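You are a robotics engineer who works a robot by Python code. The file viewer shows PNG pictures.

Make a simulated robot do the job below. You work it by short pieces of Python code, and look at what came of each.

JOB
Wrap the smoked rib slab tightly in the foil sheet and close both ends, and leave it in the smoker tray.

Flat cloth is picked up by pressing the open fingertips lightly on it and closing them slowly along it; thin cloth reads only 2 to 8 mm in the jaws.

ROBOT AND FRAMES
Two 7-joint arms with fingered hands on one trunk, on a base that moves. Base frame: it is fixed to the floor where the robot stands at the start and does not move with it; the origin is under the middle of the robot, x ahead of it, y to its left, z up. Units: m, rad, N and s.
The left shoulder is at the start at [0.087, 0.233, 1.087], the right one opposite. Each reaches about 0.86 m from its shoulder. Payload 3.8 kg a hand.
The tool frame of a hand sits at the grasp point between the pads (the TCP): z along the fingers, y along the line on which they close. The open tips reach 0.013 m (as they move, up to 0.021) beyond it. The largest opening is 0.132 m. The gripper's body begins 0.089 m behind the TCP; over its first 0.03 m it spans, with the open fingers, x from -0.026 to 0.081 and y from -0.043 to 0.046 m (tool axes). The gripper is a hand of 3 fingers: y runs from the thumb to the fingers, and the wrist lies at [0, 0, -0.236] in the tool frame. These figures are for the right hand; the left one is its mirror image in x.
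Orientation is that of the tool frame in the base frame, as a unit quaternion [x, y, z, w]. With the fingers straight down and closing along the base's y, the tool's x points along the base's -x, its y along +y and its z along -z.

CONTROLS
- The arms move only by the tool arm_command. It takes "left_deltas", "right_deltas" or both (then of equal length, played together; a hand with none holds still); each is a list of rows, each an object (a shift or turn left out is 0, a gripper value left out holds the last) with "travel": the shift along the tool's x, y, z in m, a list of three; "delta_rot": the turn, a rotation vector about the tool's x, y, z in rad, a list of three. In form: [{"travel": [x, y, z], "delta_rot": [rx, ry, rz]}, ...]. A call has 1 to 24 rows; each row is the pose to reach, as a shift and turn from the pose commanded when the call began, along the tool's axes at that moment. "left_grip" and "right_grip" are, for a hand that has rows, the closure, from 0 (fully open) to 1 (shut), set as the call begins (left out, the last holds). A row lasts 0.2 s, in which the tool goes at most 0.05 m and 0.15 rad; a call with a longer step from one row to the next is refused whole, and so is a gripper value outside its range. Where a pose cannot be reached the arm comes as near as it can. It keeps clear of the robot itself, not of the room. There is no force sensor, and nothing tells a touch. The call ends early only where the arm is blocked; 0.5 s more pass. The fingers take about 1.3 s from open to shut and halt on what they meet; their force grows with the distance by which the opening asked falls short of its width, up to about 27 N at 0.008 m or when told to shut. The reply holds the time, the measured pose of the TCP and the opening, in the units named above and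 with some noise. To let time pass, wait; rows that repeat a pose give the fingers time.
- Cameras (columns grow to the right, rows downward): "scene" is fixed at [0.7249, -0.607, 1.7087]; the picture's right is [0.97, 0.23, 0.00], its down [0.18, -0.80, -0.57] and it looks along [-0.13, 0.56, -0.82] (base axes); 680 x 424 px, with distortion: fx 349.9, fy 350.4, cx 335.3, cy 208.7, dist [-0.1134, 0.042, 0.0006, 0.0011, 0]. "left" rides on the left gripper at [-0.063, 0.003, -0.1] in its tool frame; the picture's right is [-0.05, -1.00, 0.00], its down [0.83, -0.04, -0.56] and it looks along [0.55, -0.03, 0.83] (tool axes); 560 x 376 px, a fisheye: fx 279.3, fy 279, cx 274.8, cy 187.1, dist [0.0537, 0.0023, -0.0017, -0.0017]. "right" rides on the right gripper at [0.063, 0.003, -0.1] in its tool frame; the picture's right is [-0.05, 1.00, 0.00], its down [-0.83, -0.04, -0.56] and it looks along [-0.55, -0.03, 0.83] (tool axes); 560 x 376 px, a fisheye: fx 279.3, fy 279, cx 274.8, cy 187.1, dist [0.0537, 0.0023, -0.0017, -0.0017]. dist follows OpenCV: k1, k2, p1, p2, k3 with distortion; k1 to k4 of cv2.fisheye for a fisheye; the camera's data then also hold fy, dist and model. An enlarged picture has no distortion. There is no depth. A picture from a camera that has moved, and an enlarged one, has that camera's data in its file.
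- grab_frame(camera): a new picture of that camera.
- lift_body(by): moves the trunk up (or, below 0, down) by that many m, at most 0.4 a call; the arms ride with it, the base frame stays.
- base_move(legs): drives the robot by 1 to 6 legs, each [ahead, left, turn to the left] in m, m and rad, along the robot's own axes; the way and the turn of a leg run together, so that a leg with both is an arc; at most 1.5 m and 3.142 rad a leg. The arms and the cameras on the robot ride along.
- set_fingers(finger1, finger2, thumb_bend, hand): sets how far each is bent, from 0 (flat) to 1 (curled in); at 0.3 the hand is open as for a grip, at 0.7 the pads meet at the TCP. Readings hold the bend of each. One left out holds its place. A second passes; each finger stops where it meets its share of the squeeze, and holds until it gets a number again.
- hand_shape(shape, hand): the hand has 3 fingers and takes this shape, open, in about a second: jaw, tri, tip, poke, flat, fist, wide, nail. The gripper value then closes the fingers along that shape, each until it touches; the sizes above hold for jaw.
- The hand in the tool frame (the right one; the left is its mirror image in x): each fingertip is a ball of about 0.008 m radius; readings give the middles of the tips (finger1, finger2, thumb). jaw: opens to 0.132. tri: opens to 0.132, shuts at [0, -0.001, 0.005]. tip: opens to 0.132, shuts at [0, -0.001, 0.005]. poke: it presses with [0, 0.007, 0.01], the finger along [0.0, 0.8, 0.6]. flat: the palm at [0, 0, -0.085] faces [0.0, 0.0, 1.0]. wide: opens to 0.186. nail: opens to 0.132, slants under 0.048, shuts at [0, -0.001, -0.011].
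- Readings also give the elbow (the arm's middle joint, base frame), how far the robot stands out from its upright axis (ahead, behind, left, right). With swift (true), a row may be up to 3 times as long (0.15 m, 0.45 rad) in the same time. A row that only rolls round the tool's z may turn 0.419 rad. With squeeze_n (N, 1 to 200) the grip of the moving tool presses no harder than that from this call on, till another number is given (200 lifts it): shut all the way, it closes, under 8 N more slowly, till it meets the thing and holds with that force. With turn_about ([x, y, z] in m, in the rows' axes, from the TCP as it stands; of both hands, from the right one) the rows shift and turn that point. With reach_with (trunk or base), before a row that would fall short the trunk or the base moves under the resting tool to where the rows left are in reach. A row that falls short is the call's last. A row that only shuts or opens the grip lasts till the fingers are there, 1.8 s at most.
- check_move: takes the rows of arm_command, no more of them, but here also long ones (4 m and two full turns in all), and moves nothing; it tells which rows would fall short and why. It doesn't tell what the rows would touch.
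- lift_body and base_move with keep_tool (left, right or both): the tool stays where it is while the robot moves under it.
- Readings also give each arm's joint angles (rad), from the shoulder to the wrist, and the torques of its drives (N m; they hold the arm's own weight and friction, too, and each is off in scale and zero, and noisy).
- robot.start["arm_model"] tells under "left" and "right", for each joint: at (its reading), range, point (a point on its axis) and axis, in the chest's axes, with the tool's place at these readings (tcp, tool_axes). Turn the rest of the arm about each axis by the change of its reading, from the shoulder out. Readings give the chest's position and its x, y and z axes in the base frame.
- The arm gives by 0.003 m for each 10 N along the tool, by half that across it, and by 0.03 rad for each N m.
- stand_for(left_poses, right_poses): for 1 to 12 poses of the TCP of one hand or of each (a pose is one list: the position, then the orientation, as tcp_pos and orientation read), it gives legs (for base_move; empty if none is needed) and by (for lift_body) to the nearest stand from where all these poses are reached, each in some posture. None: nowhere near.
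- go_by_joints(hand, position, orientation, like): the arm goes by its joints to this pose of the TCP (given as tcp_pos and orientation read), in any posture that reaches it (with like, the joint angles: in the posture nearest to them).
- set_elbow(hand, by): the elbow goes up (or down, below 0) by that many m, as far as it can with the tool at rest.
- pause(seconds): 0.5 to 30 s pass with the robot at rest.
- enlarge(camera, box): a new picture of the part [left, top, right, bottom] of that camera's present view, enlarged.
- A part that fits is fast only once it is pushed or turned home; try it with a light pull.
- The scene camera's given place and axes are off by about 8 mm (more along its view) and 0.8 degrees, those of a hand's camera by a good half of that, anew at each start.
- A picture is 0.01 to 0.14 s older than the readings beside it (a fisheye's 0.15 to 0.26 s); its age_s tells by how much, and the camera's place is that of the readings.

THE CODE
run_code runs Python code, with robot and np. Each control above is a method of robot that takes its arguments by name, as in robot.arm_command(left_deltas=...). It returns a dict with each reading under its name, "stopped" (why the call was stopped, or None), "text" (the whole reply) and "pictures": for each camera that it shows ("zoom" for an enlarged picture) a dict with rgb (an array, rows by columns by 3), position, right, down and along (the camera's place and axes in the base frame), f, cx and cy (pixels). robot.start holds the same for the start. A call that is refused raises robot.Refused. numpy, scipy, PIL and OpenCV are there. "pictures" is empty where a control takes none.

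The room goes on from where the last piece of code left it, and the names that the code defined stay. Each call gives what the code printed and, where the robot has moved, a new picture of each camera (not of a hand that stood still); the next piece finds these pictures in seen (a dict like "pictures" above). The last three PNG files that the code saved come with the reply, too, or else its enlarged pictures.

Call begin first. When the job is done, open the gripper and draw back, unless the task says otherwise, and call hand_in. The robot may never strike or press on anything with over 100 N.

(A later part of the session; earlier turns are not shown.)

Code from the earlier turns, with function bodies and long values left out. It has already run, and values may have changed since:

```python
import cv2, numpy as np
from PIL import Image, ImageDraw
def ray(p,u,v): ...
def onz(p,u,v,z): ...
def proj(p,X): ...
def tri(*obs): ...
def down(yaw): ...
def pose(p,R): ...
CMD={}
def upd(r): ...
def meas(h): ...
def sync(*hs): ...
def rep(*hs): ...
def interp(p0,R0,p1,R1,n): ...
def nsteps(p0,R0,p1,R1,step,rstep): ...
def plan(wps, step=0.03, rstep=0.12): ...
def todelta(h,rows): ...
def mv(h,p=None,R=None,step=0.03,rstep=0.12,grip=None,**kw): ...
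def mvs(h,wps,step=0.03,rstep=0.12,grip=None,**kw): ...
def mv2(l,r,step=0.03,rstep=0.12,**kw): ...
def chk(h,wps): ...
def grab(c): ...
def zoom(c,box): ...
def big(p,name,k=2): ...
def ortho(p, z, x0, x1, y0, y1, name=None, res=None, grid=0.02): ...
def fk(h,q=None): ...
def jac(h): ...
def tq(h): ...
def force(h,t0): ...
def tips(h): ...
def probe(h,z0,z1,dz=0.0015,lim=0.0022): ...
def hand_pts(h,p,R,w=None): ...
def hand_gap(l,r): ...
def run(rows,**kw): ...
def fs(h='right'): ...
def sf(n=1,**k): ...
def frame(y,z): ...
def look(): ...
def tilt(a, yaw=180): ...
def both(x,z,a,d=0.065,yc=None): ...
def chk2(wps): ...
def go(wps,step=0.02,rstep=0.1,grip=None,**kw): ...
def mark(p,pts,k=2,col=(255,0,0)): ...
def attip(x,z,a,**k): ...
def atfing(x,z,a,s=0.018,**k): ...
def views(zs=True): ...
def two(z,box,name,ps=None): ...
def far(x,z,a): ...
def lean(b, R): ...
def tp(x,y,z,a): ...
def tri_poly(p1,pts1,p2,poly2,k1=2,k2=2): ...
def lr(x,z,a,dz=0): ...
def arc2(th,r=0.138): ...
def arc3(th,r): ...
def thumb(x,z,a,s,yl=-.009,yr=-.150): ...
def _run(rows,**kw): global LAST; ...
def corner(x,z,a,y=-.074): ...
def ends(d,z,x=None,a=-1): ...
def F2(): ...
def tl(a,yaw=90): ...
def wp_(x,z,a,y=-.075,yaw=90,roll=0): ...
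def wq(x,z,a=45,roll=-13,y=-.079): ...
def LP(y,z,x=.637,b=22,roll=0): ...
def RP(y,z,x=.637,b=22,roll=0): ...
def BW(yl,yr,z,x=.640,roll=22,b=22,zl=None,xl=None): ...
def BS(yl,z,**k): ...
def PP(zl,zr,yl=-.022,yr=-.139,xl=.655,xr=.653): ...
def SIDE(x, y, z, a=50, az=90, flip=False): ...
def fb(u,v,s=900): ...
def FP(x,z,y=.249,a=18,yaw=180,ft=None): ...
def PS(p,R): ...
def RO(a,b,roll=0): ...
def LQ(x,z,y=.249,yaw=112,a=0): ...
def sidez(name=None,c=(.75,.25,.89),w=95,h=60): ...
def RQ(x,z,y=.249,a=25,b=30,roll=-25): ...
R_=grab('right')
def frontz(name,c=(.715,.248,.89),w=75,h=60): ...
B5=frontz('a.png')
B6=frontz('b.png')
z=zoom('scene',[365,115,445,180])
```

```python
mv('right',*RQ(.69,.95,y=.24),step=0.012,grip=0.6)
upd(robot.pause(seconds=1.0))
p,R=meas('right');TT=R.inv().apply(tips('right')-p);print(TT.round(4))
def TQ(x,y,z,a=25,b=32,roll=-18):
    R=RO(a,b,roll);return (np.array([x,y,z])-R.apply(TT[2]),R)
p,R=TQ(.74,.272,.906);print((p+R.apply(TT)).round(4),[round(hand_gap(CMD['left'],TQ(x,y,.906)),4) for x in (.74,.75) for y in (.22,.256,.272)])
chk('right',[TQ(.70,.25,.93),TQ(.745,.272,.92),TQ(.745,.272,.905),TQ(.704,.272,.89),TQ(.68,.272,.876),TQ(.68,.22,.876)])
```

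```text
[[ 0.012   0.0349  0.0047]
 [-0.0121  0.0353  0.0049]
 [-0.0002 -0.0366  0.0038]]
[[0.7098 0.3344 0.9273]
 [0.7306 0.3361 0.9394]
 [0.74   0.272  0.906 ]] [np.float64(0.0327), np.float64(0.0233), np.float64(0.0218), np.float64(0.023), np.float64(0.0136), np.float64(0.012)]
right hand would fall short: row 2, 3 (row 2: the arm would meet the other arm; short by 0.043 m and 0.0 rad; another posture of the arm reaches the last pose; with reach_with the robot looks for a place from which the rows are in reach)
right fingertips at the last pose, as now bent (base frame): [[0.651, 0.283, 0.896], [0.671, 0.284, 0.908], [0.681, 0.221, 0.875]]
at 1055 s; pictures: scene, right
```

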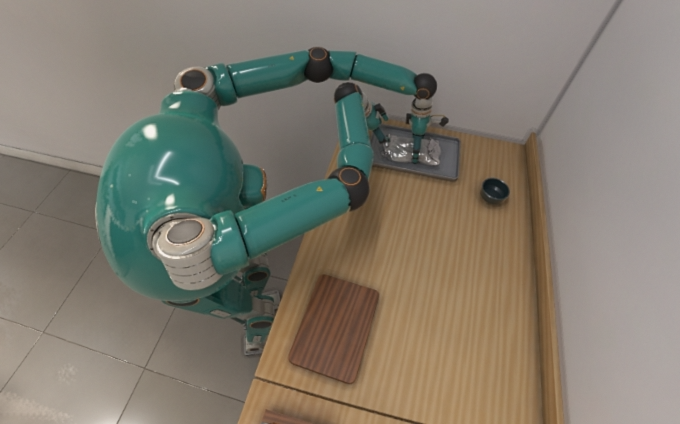

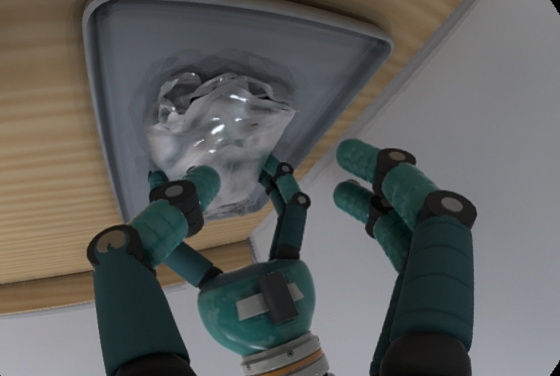

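```python
for a_,b_,r_ in ((25,42,-18),(32,42,-25),(15,44,-12)):
    k=dict(a=a_,b=b_,roll=r_)
    p,R=TQ(.74,.270,.906,**k);print(k,(p+R.apply(TT)).round(4).tolist(),'distal joint',(p+R.apply([0,-.05,-.018])).round(3),'mid joint',(p+R.apply([0,-.058,-.048])).round(3),'cam',(p+R.apply([.063,0,-.1])).round(3),[round(float(hand_gap(CMD['left'],TQ(x,y,.906,**k))),4) for x in (.74,.75) for y in (.22,.256,.272)])
    chk('right',[TQ(.70,.25,.93,**k),TQ(.742,.27,.92,**k),TQ(.742,.27,.905,**k),TQ(.704,.27,.89,**k),TQ(.68,.27,.876,**k),TQ(.68,.22,.876,**k)])
```

```text
{'a': 25, 'b': 42, 'roll': -18} [[0.7098, 0.3278, 0.9378], [0.7306, 0.3273, 0.9501], [0.74, 0.27, 0.906]] distal joint [0.734 0.246 0.913] mid joint [0.724 0.222 0.929] cam [0.631 0.239 0.964] [0.0276, 0.029, 0.0251, 0.0187, 0.0197, 0.0154]
every row is in reach
right fingertips at the last pose, as now bent (base frame): [[0.651, 0.278, 0.907], [0.671, 0.278, 0.919], [0.681, 0.221, 0.875]]
{'a': 32, 'b': 42, 'roll': -25} [[0.7055, 0.3295, 0.9291], [0.724, 0.3297, 0.9446], [0.74, 0.27, 0.906]] distal joint [0.733 0.247 0.914] mid joint [0.72  0.223 0.929] cam [0.623 0.242 0.947] [0.0391, 0.0415, 0.0373, 0.0306, 0.032, 0.0289]
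every row is in reach
right fingertips at the last pose, as now bent (base frame): [[0.646, 0.28, 0.898], [0.665, 0.28, 0.913], [0.681, 0.221, 0.875]]
{'a': 15, 'b': 44, 'roll': -12} [[0.7143, 0.3239, 0.9472], [0.7371, 0.3237, 0.9552], [0.74, 0.27, 0.906]] distal joint [0.737 0.245 0.912] mid joint [0.731 0.219 0.928] cam [0.646 0.229 0.981] [0.0127, 0.0107, 0.0043, 0.0035, 0.0022, -0.0048]
every row is in reach
right fingertips at the last pose, as now bent (base frame): [[0.655, 0.275, 0.916], [0.678, 0.274, 0.924], [0.681, 0.221, 0.875]]
at 1055 s; pictures: scene
```

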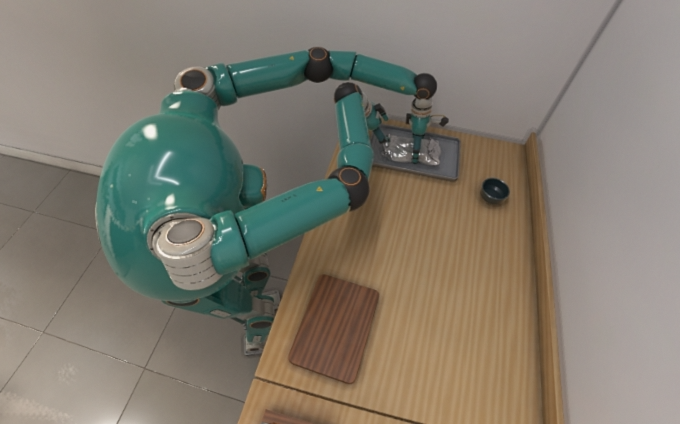

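```python
def TQ(x,y,z,a=25,b=42,roll=-18):
    R=RO(a,b,roll);return (np.array([x,y,z])-R.apply(TT[2]),R)
mvs('right',[TQ(.70,.25,.935),TQ(.742,.27,.922)],step=0.012)
mv('right',*TQ(.742,.27,.912),step=0.004)
T0={h:tq(h) for h in('left','right')}
mv('right',*TQ(.742,.27,.905),step=0.003);print(F2(),tips('right')[2].round(4))
mv('right',*TQ(.72,.27,.9045),step=0.003);print(F2(),tips('right')[2].round(4))
mvs('right',[TQ(.710,.27,.902),TQ(.705,.27,.895),TQ(.7045,.27,.889)],step=0.003);print(F2(),tips('right')[2].round(4))
R_=grab('right');big(R_,'c.png')
mvs('right',[TQ(.701,.268,.897),TQ(.695,.26,.915),TQ(.675,.215,.925,b=34)],step=0.007)
upd(robot.pause(seconds=0.5))
B7=frontz('a.png')
z=zoom('scene',[365,115,445,180]); big(z,'s.png',1)
```

```text
err right [ 0.0013  0.0019 -0.0033] 0.011
[array([ 1. ,  0.1, -0.8]), array([-0.5, -2.2,  1.7])] [0.7437 0.272  0.9018]
[array([-0.2, -0.1,  0.3]), array([-0.5, -2.2,  0.5])] [0.7208 0.2714 0.9043]
[array([-0.6,  0. ,  1.1]), array([-0.8, -4. ,  3.8])] [0.7052 0.2717 0.8888]
at 1069 s; pictures: scene, right, c.png, a.png, s.png
```

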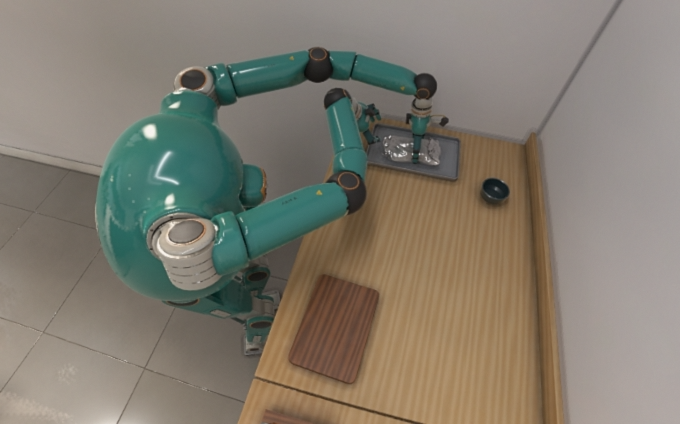

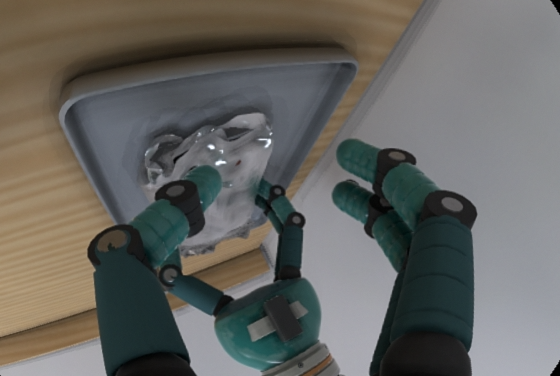

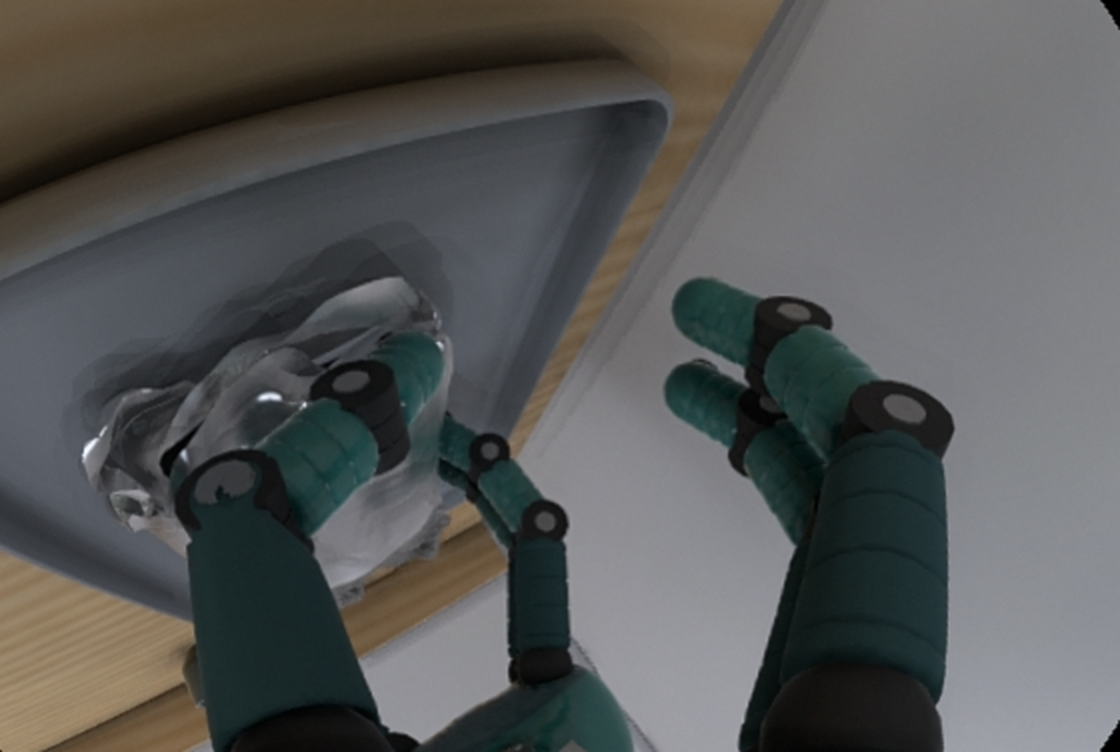

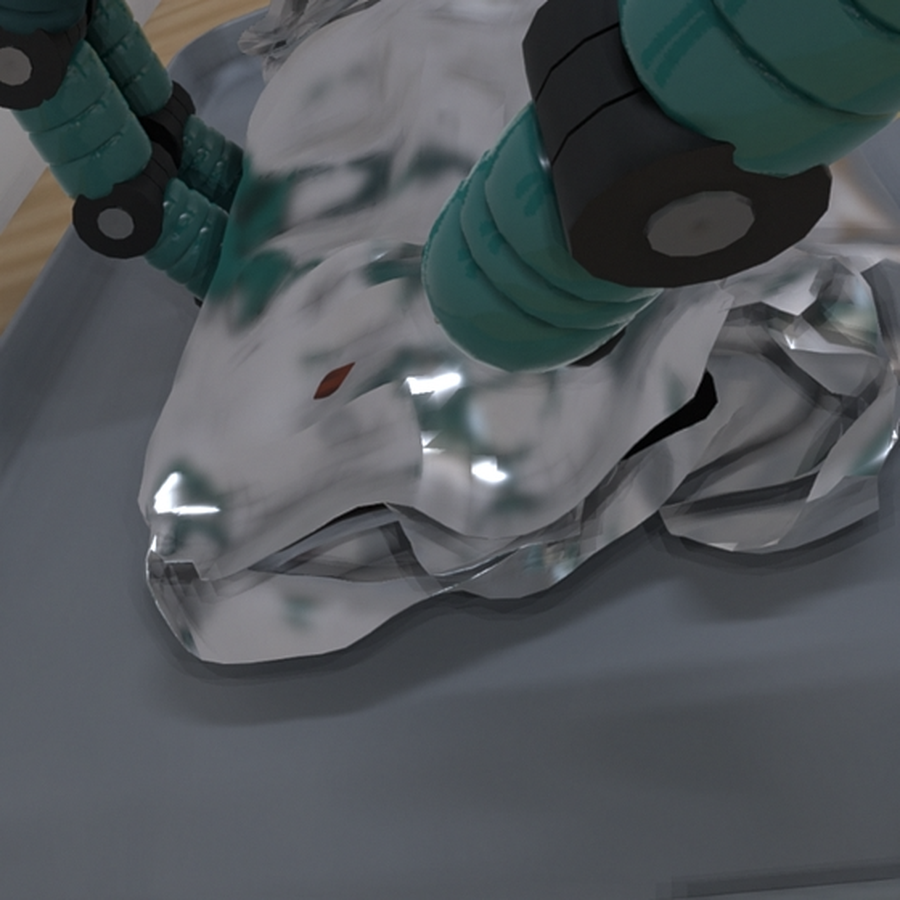

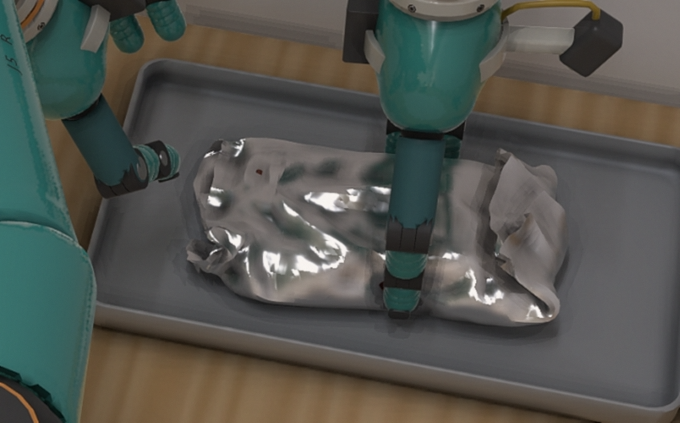

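```python
def upfold(y,xf=.704,ztop=.899,xin=None,zl=.8785):
    global T0
    mvs('right',[TQ(.682,y,.905),TQ(.68,y,zl+.002)],step=0.01)
    mv('right',*TQ(.683,y,zl),step=0.003)
    T0={h:tq(h) for h in('left','right')};print('start',tips('right')[2].round(4))
    mv('right',*TQ(xf-.006,y,zl),step=0.004)
    mv('right',*TQ(xf-.002,y,zl+.002),step=0.003);F=F2();print(F,tips('right')[2].round(4))
    if F[0][0]>2.5: xf-=.003
    mvs('right',[TQ(xf,y,zl+.008),TQ(xf+.001,y,ztop-.004),TQ(xf+.005,y,ztop+.001)],step=0.003);print(F2(),tips('right')[2].round(4))
    if xin: mvs('right',[TQ(xf+.012,y,.905),TQ(xin,y,.9055)],step=0.003);print(F2(),tips('right')[2].round(4))
    p=tips('right')[2]
    mvs('right',[TQ(p[0]-.006,y,.914),TQ(.685,y,.915)],step=0.008)
upfold(.268)
mv('right',*TQ(.675,.205,.925,b=34),step=0.012)
upd(robot.pause(seconds=0.5))
B7=frontz('a.png')
z=zoom('scene',[365,115,445,180]); big(z,'s.png',1)
```

```text
start [0.6837 0.2699 0.8786]
[array([-0.7, -0.2,  0.6]), array([-0.1,  3.8, -2.4])] [0.7014 0.2676 0.8794]
[array([-1.1, -0.1,  0.3]), array([-0.4,  2.6, -2.3])] [0.7075 0.268  0.8994]
at 1082 s; pictures: scene, right, a.png, s.png
```

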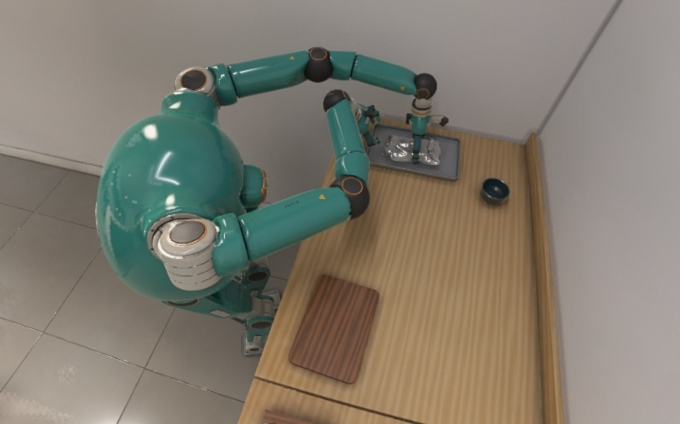

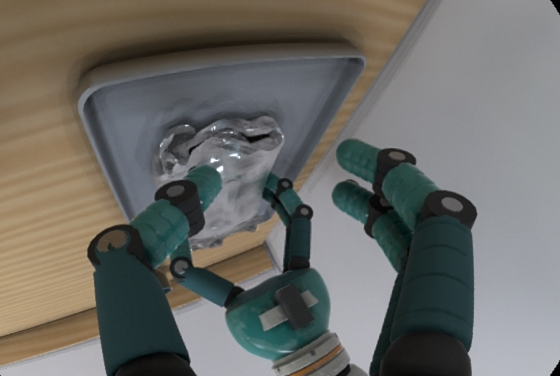

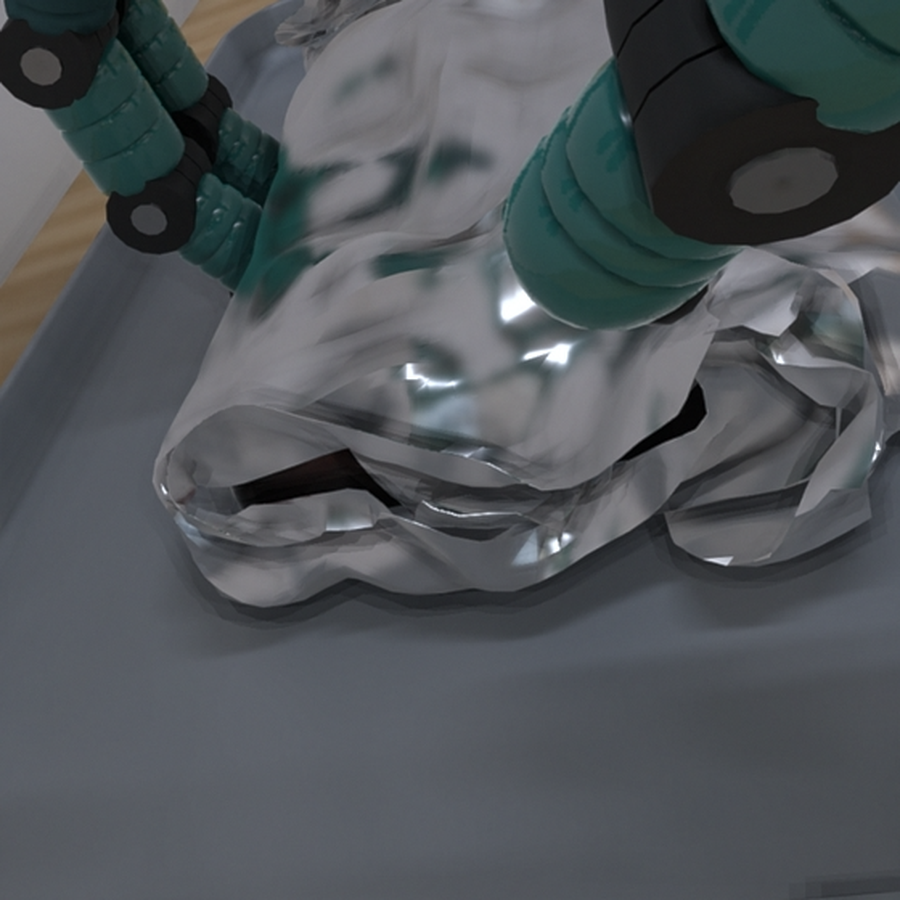

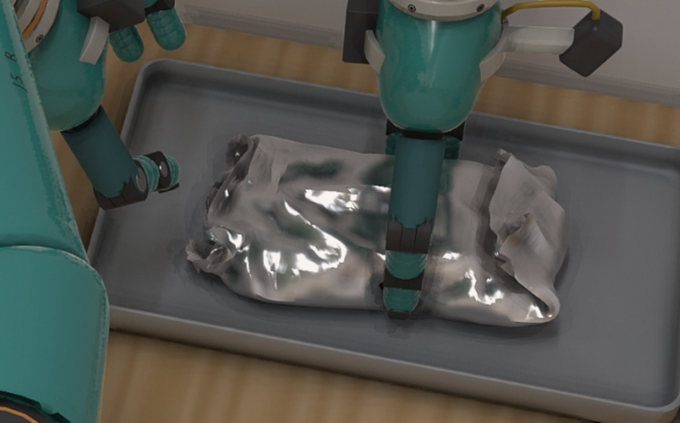

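```python
mv('right',*RQ(.665,.93,y=.228),step=0.01,grip=0.25)
upd(robot.pause(seconds=0.8))
B5=frontz('a.png')
mv('right',*RQ(.695,.965,y=.225,a=17,b=32),step=0.012)
upd(robot.pause(seconds=0.5))
B6=frontz('b.png')
```

```text
at 1086 s; pictures: scene, right, a.png, b.png
```

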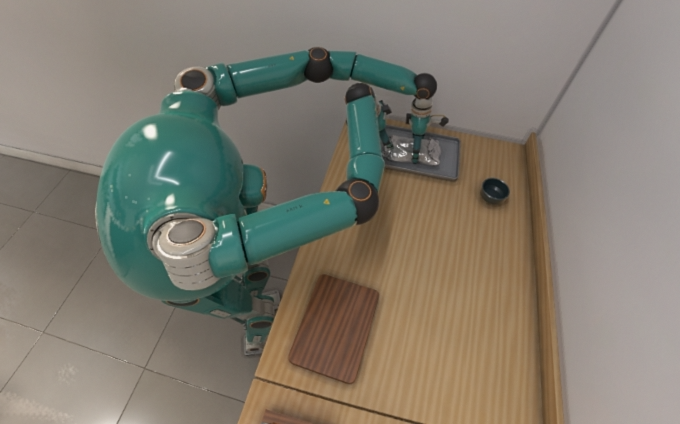

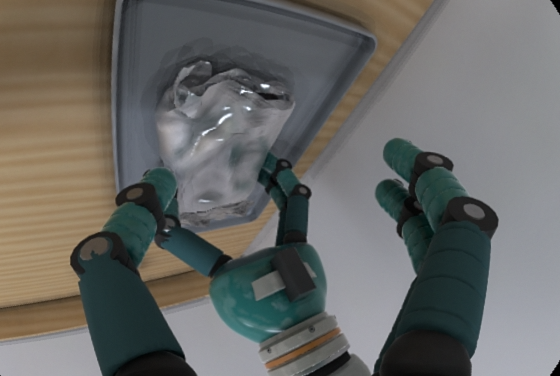

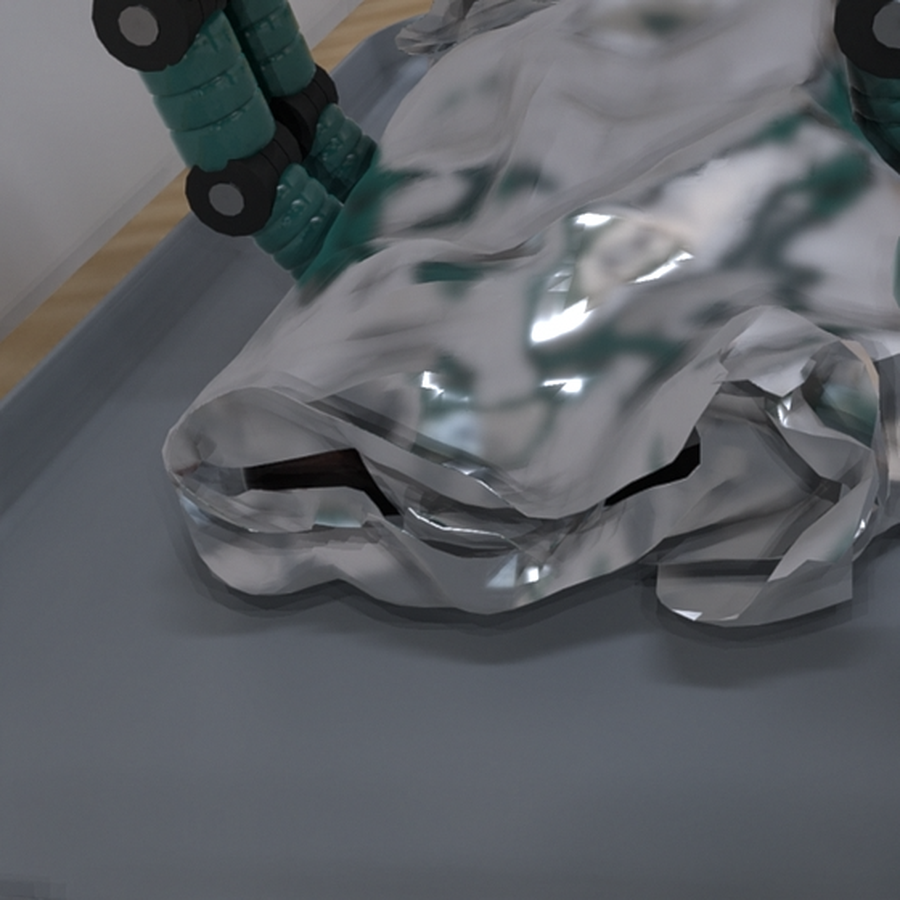

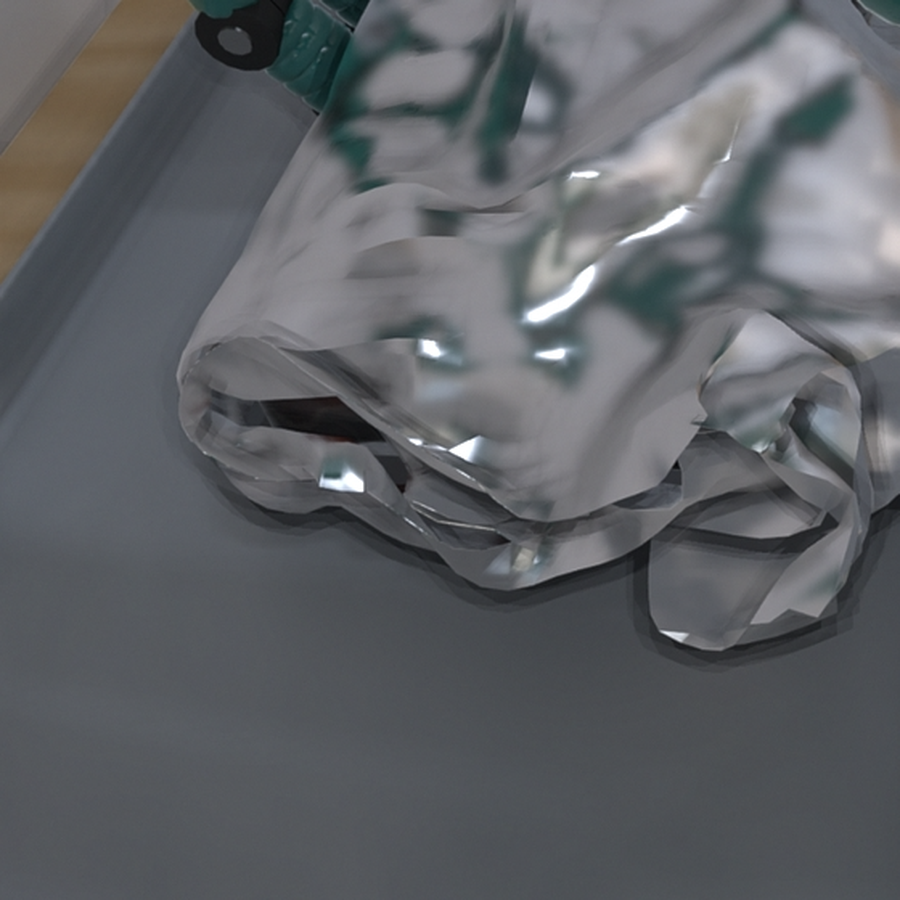

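```python
for n,a_,b_ in [('top lip',(255,388),(248,335)),('top lip2',(315,402),(300,360)),('inner crease R',(357,450),(338,397)),('inner crease L',(247,468),(258,400)),('flap edge',(350,487),(345,443)),('white L',(315,524),(320,485)),('white R',(363,526),(365,492)),('left corner',(165,450),(182,400)),('mid top lip',(535,517),(535,522)),('mid flap edge',(490,553),(480,548)),('mid flap spot',(530,574),(522,568)),('slit R top',(698,432),(690,432)),('slit R',(700,470),(680,470)),('seam a',(660,598),(650,620)),('seam spot',(688,615),(675,637)),('seam b',(851,598),(820,616)),('fold corner',(840,492),(828,515))]:
    X,e=tri((B5,*fb(*a_)),(B6,*fb(*b_)));print(n,X.round(4),e)
```

```text
top lip [0.7214 0.2734 0.8956] [0.0005, 0.0005]
top lip2 [0.7185 0.2644 0.8943] [0.0007, 0.0007]
inner crease R [0.7189 0.2619 0.8867] [0.0011, 0.0011]
inner crease L [0.72   0.2775 0.8845] [0.0003, 0.0003]
flap edge [0.714  0.2609 0.8843] [0.0003, 0.0003]
white L [0.7088 0.2639 0.8826] [0.0002, 0.0002]
white R [0.7089 0.2577 0.8818] [0.0002, 0.0002]
left corner [0.7133 0.2831 0.8923] [0.0006, 0.0006]
mid top lip [0.7055 0.2341 0.8835] [0.0006, 0.0006]
mid flap edge [0.7032 0.2404 0.8809] [0.0001, 0.0001]
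mid flap spot [0.7034 0.2366 0.8775] [0.0, 0.0]
slit R top [0.7175 0.2175 0.885 ] [0.0004, 0.0004]
slit R [0.7142 0.2182 0.8823] [0.0003, 0.0003]
seam a [0.6995 0.2212 0.8763] [0.0002, 0.0002]
seam spot [0.6991 0.2188 0.8743] [0.0, 0.0]
seam b [0.7052 0.2041 0.8711] [0.0008, 0.0008]
fold corner [0.7118 0.203  0.8795] [0.0002, 0.0002]
at 1086 s; pictures: none, as the robot has not moved
```

```python
mv('right',*RQ(.685,.945,y=.235),step=0.012,grip=0.6)
upd(robot.pause(seconds=0.8))
def pushin(y,z=.877,x0=.686,x1=.716,lim=2.2,rise=.003,first=False,**k):
    global T0
    if first: mvs('right',[TQ(x0-.003,y,.91,**k),TQ(x0-.003,y,z+.004,**k)],step=0.01)
    mv('right',*TQ(x0,y,z+.001,**k),step=0.006)
    T0={h:tq(h) for h in('left','right')}
    mv('right',*TQ(.698,y,z,**k),step=0.004)
    x=.698;log=[]
    while x<x1:
        x+=.003;mv('right',*TQ(x,y,z+rise*min(1,(x-.698)/.014),**k),step=0.003);F=F2();log.append((round(x,3),float(F[0][0]),float(F[1][0])))
        if F[0][0]>lim or F[1][0]<-lim-1.5: break
    print(y,log,tips('right')[2].round(4))
    mv('right',*TQ(x0,y,z+.003,**k),step=0.007)
pushin(.272,first=True)
pushin(.245)
mv('right',*TQ(.68,.235,.91),step=0.01)
mv('right',*TQ(.675,.195,.925,b=34),step=0.012)
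upd(robot.pause(seconds=0.5))
B7=frontz('a.png')
```

```text
0.272 [(0.701, 0.5, -0.1), (0.704, 0.3, 0.1), (0.707, 0.6, -0.5), (0.71, 2.8, -2.5)] [0.7081 0.2748 0.8781]
 err right [ 0.0007 -0.0006 -0.0039] 0.006
0.245 [(0.701, 0.6, -0.5), (0.704, 0.4, 0.2), (0.707, 0.7, -1.0), (0.71, 2.5, -2.3)] [0.7079 0.2479 0.8783]
at 1106 s; pictures: scene, right, a.png
```

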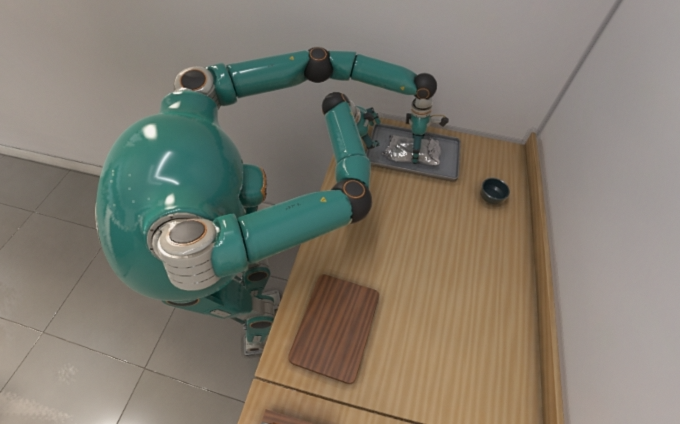

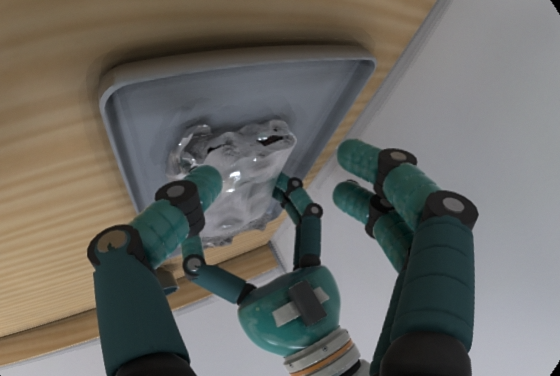

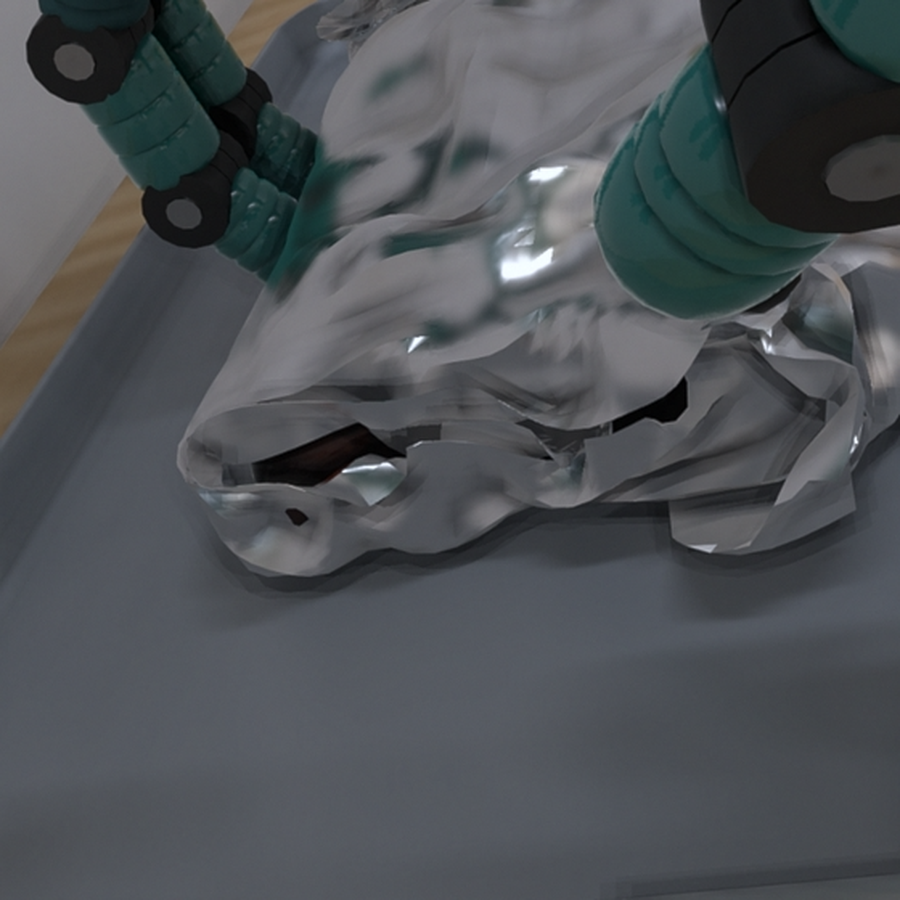

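```python
pushin(.270,z=.882,rise=.002,first=True,lim=1.8)
def downfold(y,xs=.742,zt=.9025,zb=.881,xf=.7075,**k):
    global T0
    mvs('right',[TQ(.69,y,.915,**k),TQ(xs,y,.918,**k)],step=0.012)
    mv('right',*TQ(xs,y,.910,**k),step=0.004)
    T0={h:tq(h) for h in('left','right')}
    mv('right',*TQ(xs-.004,y,zt+.002,**k),step=0.003);print(F2(),tips('right')[2].round(4))
    mvs('right',[TQ(.727,y,zt,**k),TQ(.718,y,zt-.002,**k)],step=0.003);print(F2(),tips('right')[2].round(4))
    mvs('right',[TQ(xf+.004,y,zt-.007,**k),TQ(xf,y,zt-.013,**k),TQ(xf,y,zb,**k)],step=0.003);print(F2(),tips('right')[2].round(4))
    mv('right',*TQ(.686,y,zb+.002,**k),step=0.006)
downfold(.272)
mv('right',*TQ(.68,.245,.91),step=0.01)
mv('right',*TQ(.675,.195,.925,b=34),step=0.012)
upd(robot.pause(seconds=0.5))
B7=frontz('a.png')
```

```text
0.27 [(0.701, -0.3, -0.9), (0.704, -0.1, -0.7), (0.707, 0.3, -2.3), (0.71, 1.8, -3.1), (0.713, 2.9, -3.6)] [0.7126 0.2733 0.8833]
[array([ 0.7,  0.1, -0.9]), array([ 0.6, -1.3,  0.2])] [0.737  0.2738 0.9046]
[array([ 0.5,  0.1, -0.6]), array([-0.3, -1.8,  1.5])] [0.7176 0.2728 0.9001]
[array([ 0.7,  0.2, -0.8]), array([-0.5, -5.1,  3.7])] [0.7075 0.2731 0.8807]
at 1129 s; pictures: scene, a.png
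```

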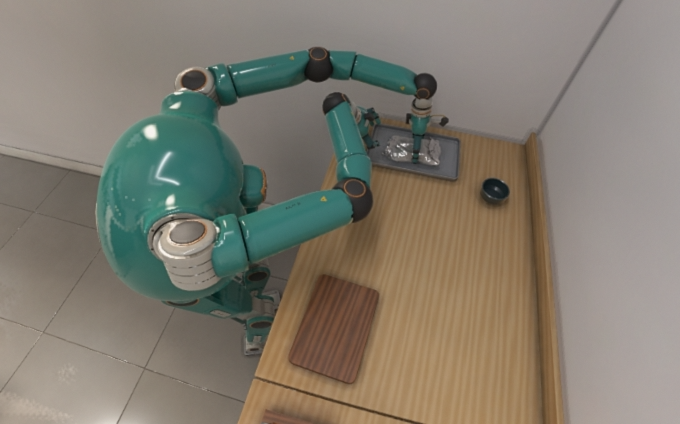

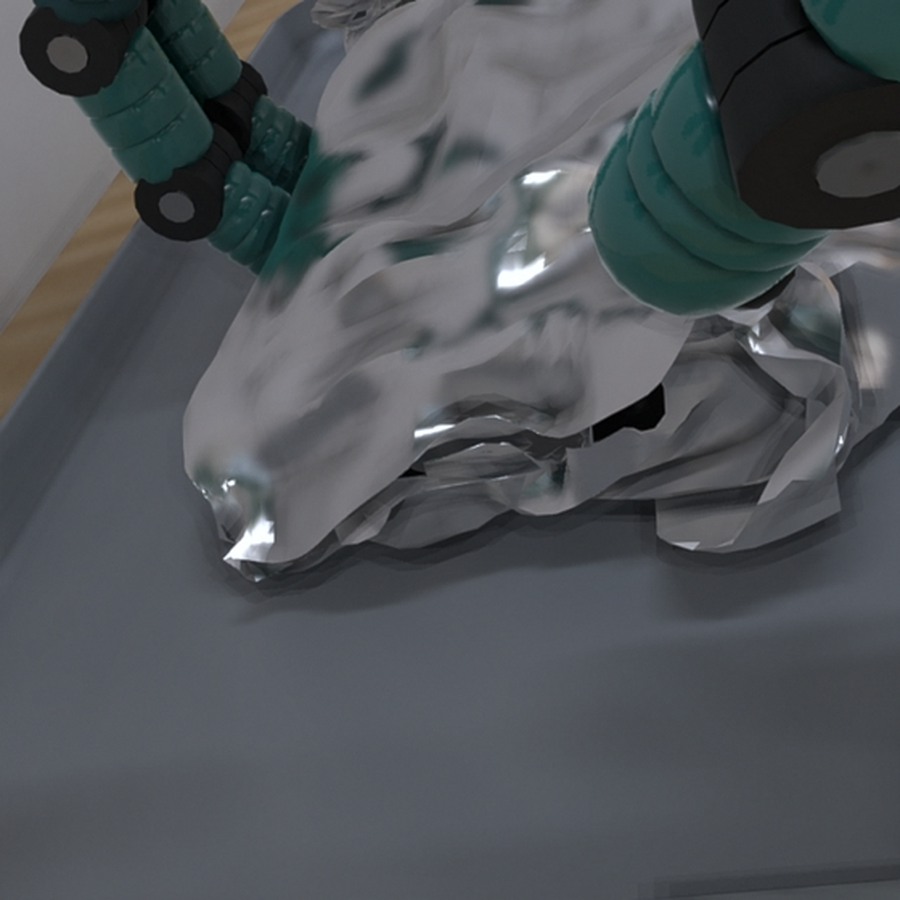

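```python
pushin(.224,z=.878,rise=.002,first=True,x0=.684,b=34,lim=2.0)
downfold(.250,zt=.9035,zb=.882)
mv('right',*TQ(.68,.235,.91),step=0.01)
mv('right',*TQ(.675,.195,.925,b=34),step=0.012)
upd(robot.pause(seconds=0.5))
B7=frontz('a.png')
downfold(.226,zt=.9035,zb=.882,b=34)
mv('right',*TQ(.68,.22,.91,b=34),step=0.01)
mv('right',*TQ(.675,.195,.925,b=34),step=0.012)
upd(robot.pause(seconds=0.5))
B7=frontz('b.png')
```

```text
0.224 [(0.701, -0.7, -0.2), (0.704, -0.7, -0.7), (0.707, -0.6, -0.6), (0.71, 0.3, -2.4), (0.713, 3.6, -4.1)] [0.7098 0.2236 0.8794]
[array([-0.1, -0. ,  0. ]), array([ 1. , -0.1,  0.7])] [0.7388 0.2499 0.9056]
[array([-0.5,  0.2,  0.3]), array([0.2, 1.3, 1. ])] [0.7191 0.2518 0.9009]
[array([-0.4,  0.3,  0.1]), array([-0.1, -2.1,  3. ])] [0.7095 0.2498 0.8839]
[array([ 0.1, -0.4, -0. ]), array([0.7, 0.1, 1.1])] [0.7377 0.2263 0.9049]
[array([-0.1, -0.2,  0.3]), array([0.8, 1.1, 0.2])] [0.7202 0.2261 0.8989]
[array([-0. ,  0.1,  0.1]), array([ 0.3, -1.3,  2.6])] [0.708  0.2265 0.8819]
at 1162 s; pictures: scene, a.png, b.png
```

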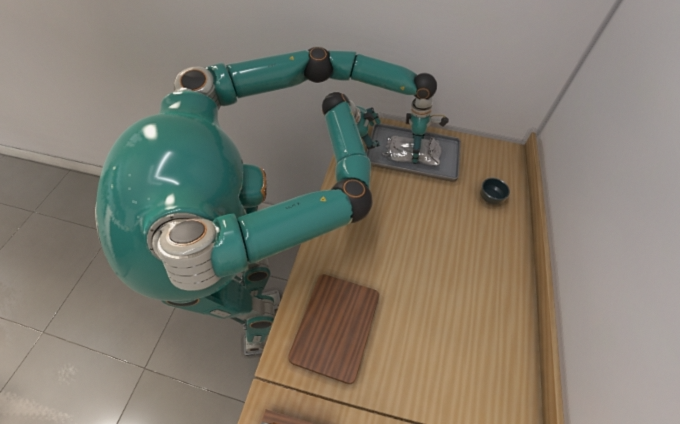

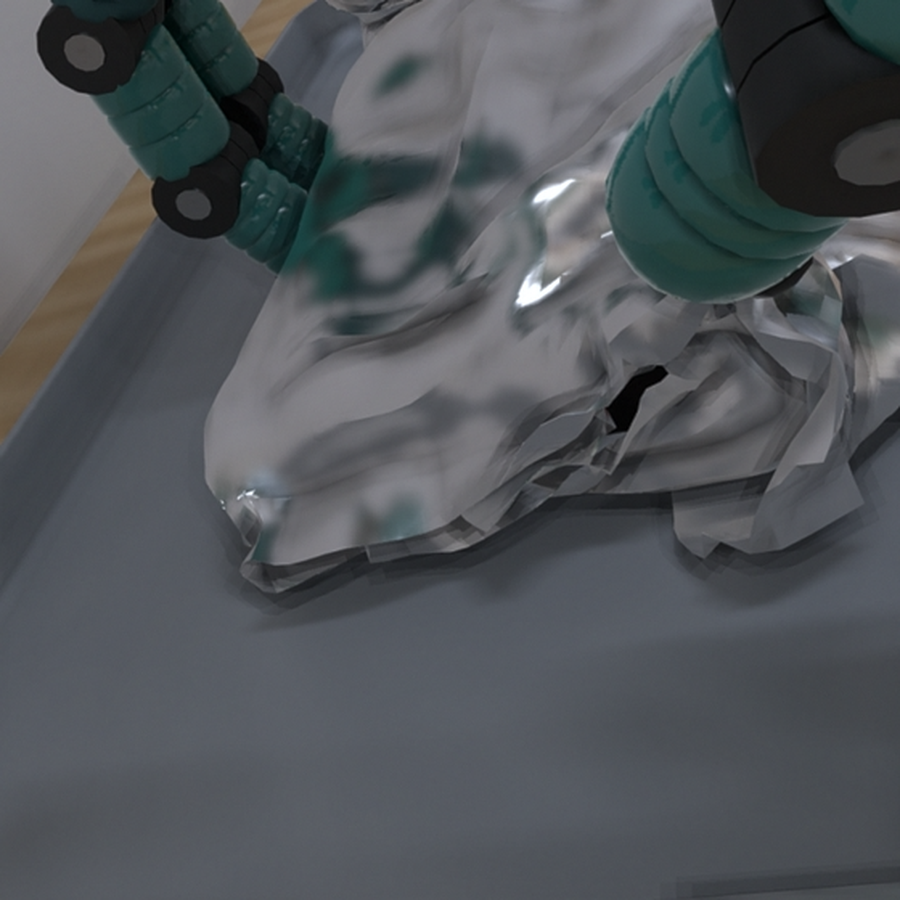

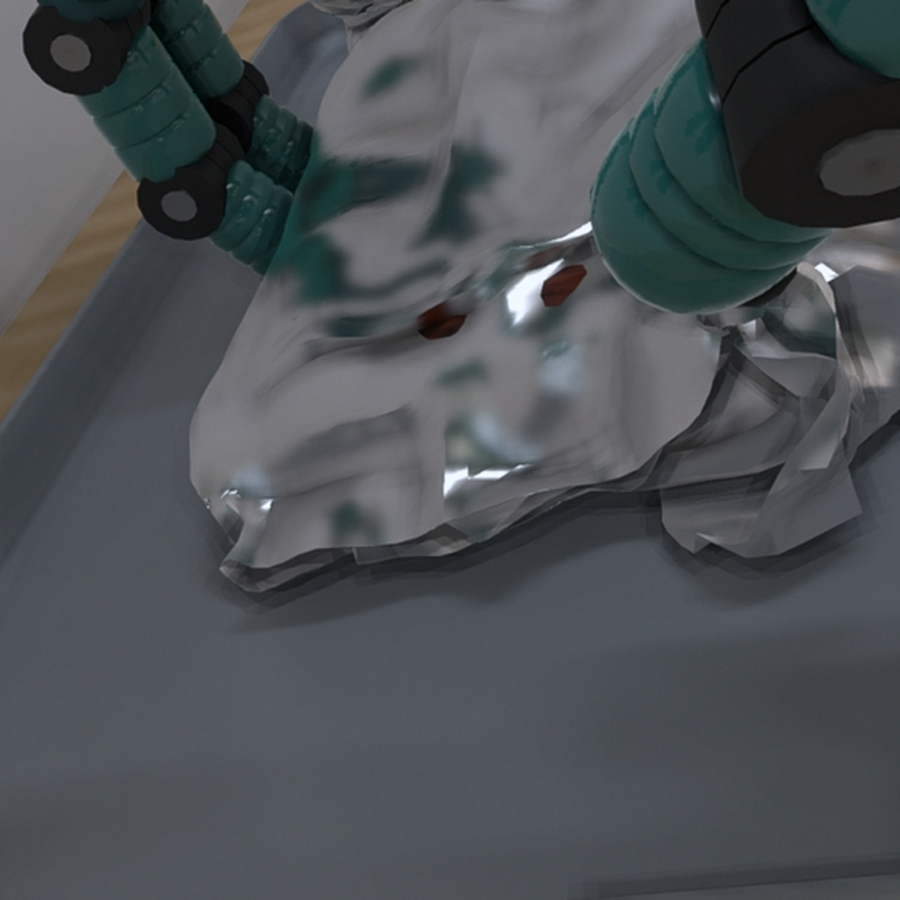

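```python
mv('right',*RQ(.665,.925,y=.222),step=0.01,grip=0.25)
upd(robot.pause(seconds=0.8))
B5=frontz('a.png')
mv('right',*RQ(.695,.965,y=.225,a=17,b=32),step=0.012)
upd(robot.pause(seconds=0.5))
B6=frontz('b.png')
z=zoom('scene',[365,115,445,180]); big(z,'s.png',1)
```

```text
at 1166 s; pictures: scene, right, a.png, b.png, s.png
```

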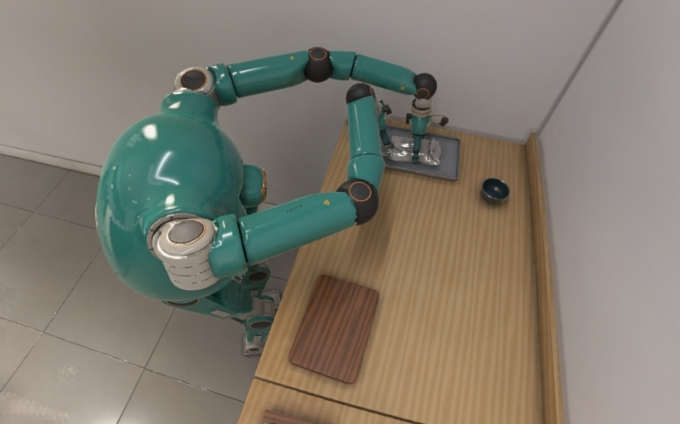

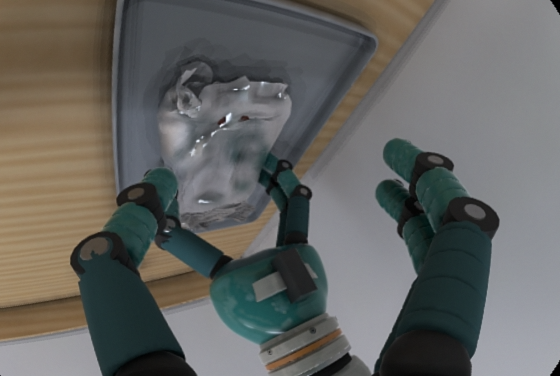

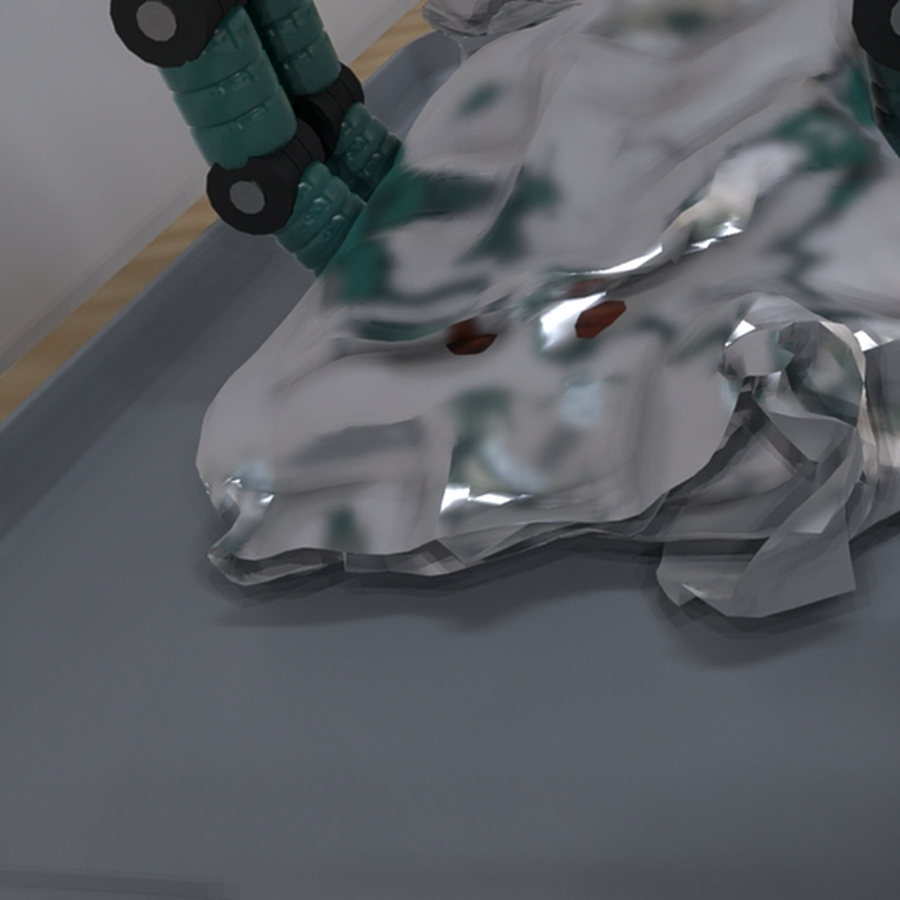

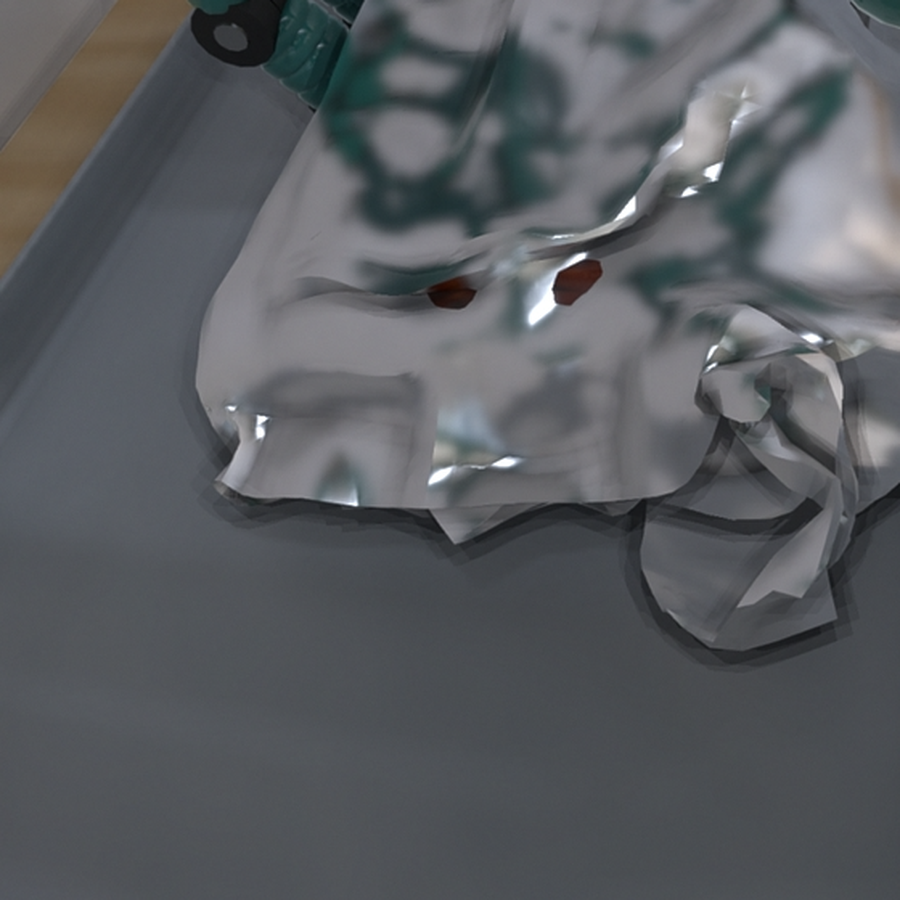

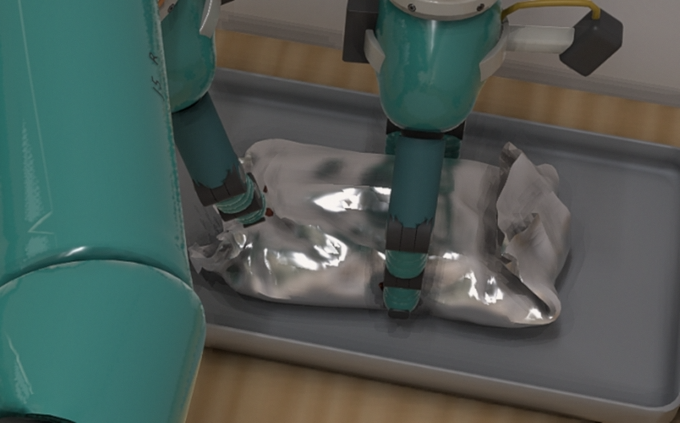

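```python
k=dict(b=27)
chk('right',[TQ(.70,.186,.92,**k),TQ(.706,.186,.882,**k),TQ(.706,.226,.879,**k),TQ(.69,.22,.92,**k)])
mv('right',*TQ(.695,.19,.93,**k),step=0.012,grip=0.6)
upd(robot.pause(seconds=0.8))
mvs('right',[TQ(.706,.186,.91,**k),TQ(.706,.186,.886,**k)],step=0.007)
T0={h:tq(h) for h in('left','right')}
print(tips('right')[2].round(4))
mvs('right',[TQ(.706,.196,.881,**k),TQ(.706,.212,.880,**k)],step=0.003);print(F2(),tips('right')[2].round(4))
mvs('right',[TQ(.706,.224,.880,b=31)],step=0.003);print(F2(),tips('right')[2].round(4))
mvs('right',[TQ(.708,.224,.880,b=31)],step=0.003);print(F2(),tips('right')[2].round(4))
mvs('right',[TQ(.688,.224,.883,b=31),TQ(.68,.21,.91,b=34),TQ(.675,.19,.925,b=34)],step=0.008)
upd(robot.pause(seconds=0.5))
B7=frontz('a.png')
z=zoom('scene',[365,115,445,180]); big(z,'s.png',1)
```

```text
every row is in reach
right fingertips at the last pose, as now bent (base frame): [[0.654, 0.304, 0.942], [0.675, 0.306, 0.954], [0.697, 0.201, 0.912]]
[0.7073 0.1854 0.885 ]
[array([ 0.5,  0.3, -0.2]), array([-0.1, -0.2, -1.2])] [0.7069 0.2116 0.8792]
[array([ 0.6,  0.5, -0.1]), array([ 0.2, -0.2, -1.5])] [0.706  0.224  0.8784]
[array([-0.4,  0.4,  0.5]), array([-0.1, -0.2, -1.5])] [0.7089 0.2262 0.8799]
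at 1178 s; pictures: scene, right, a.png, s.png
```

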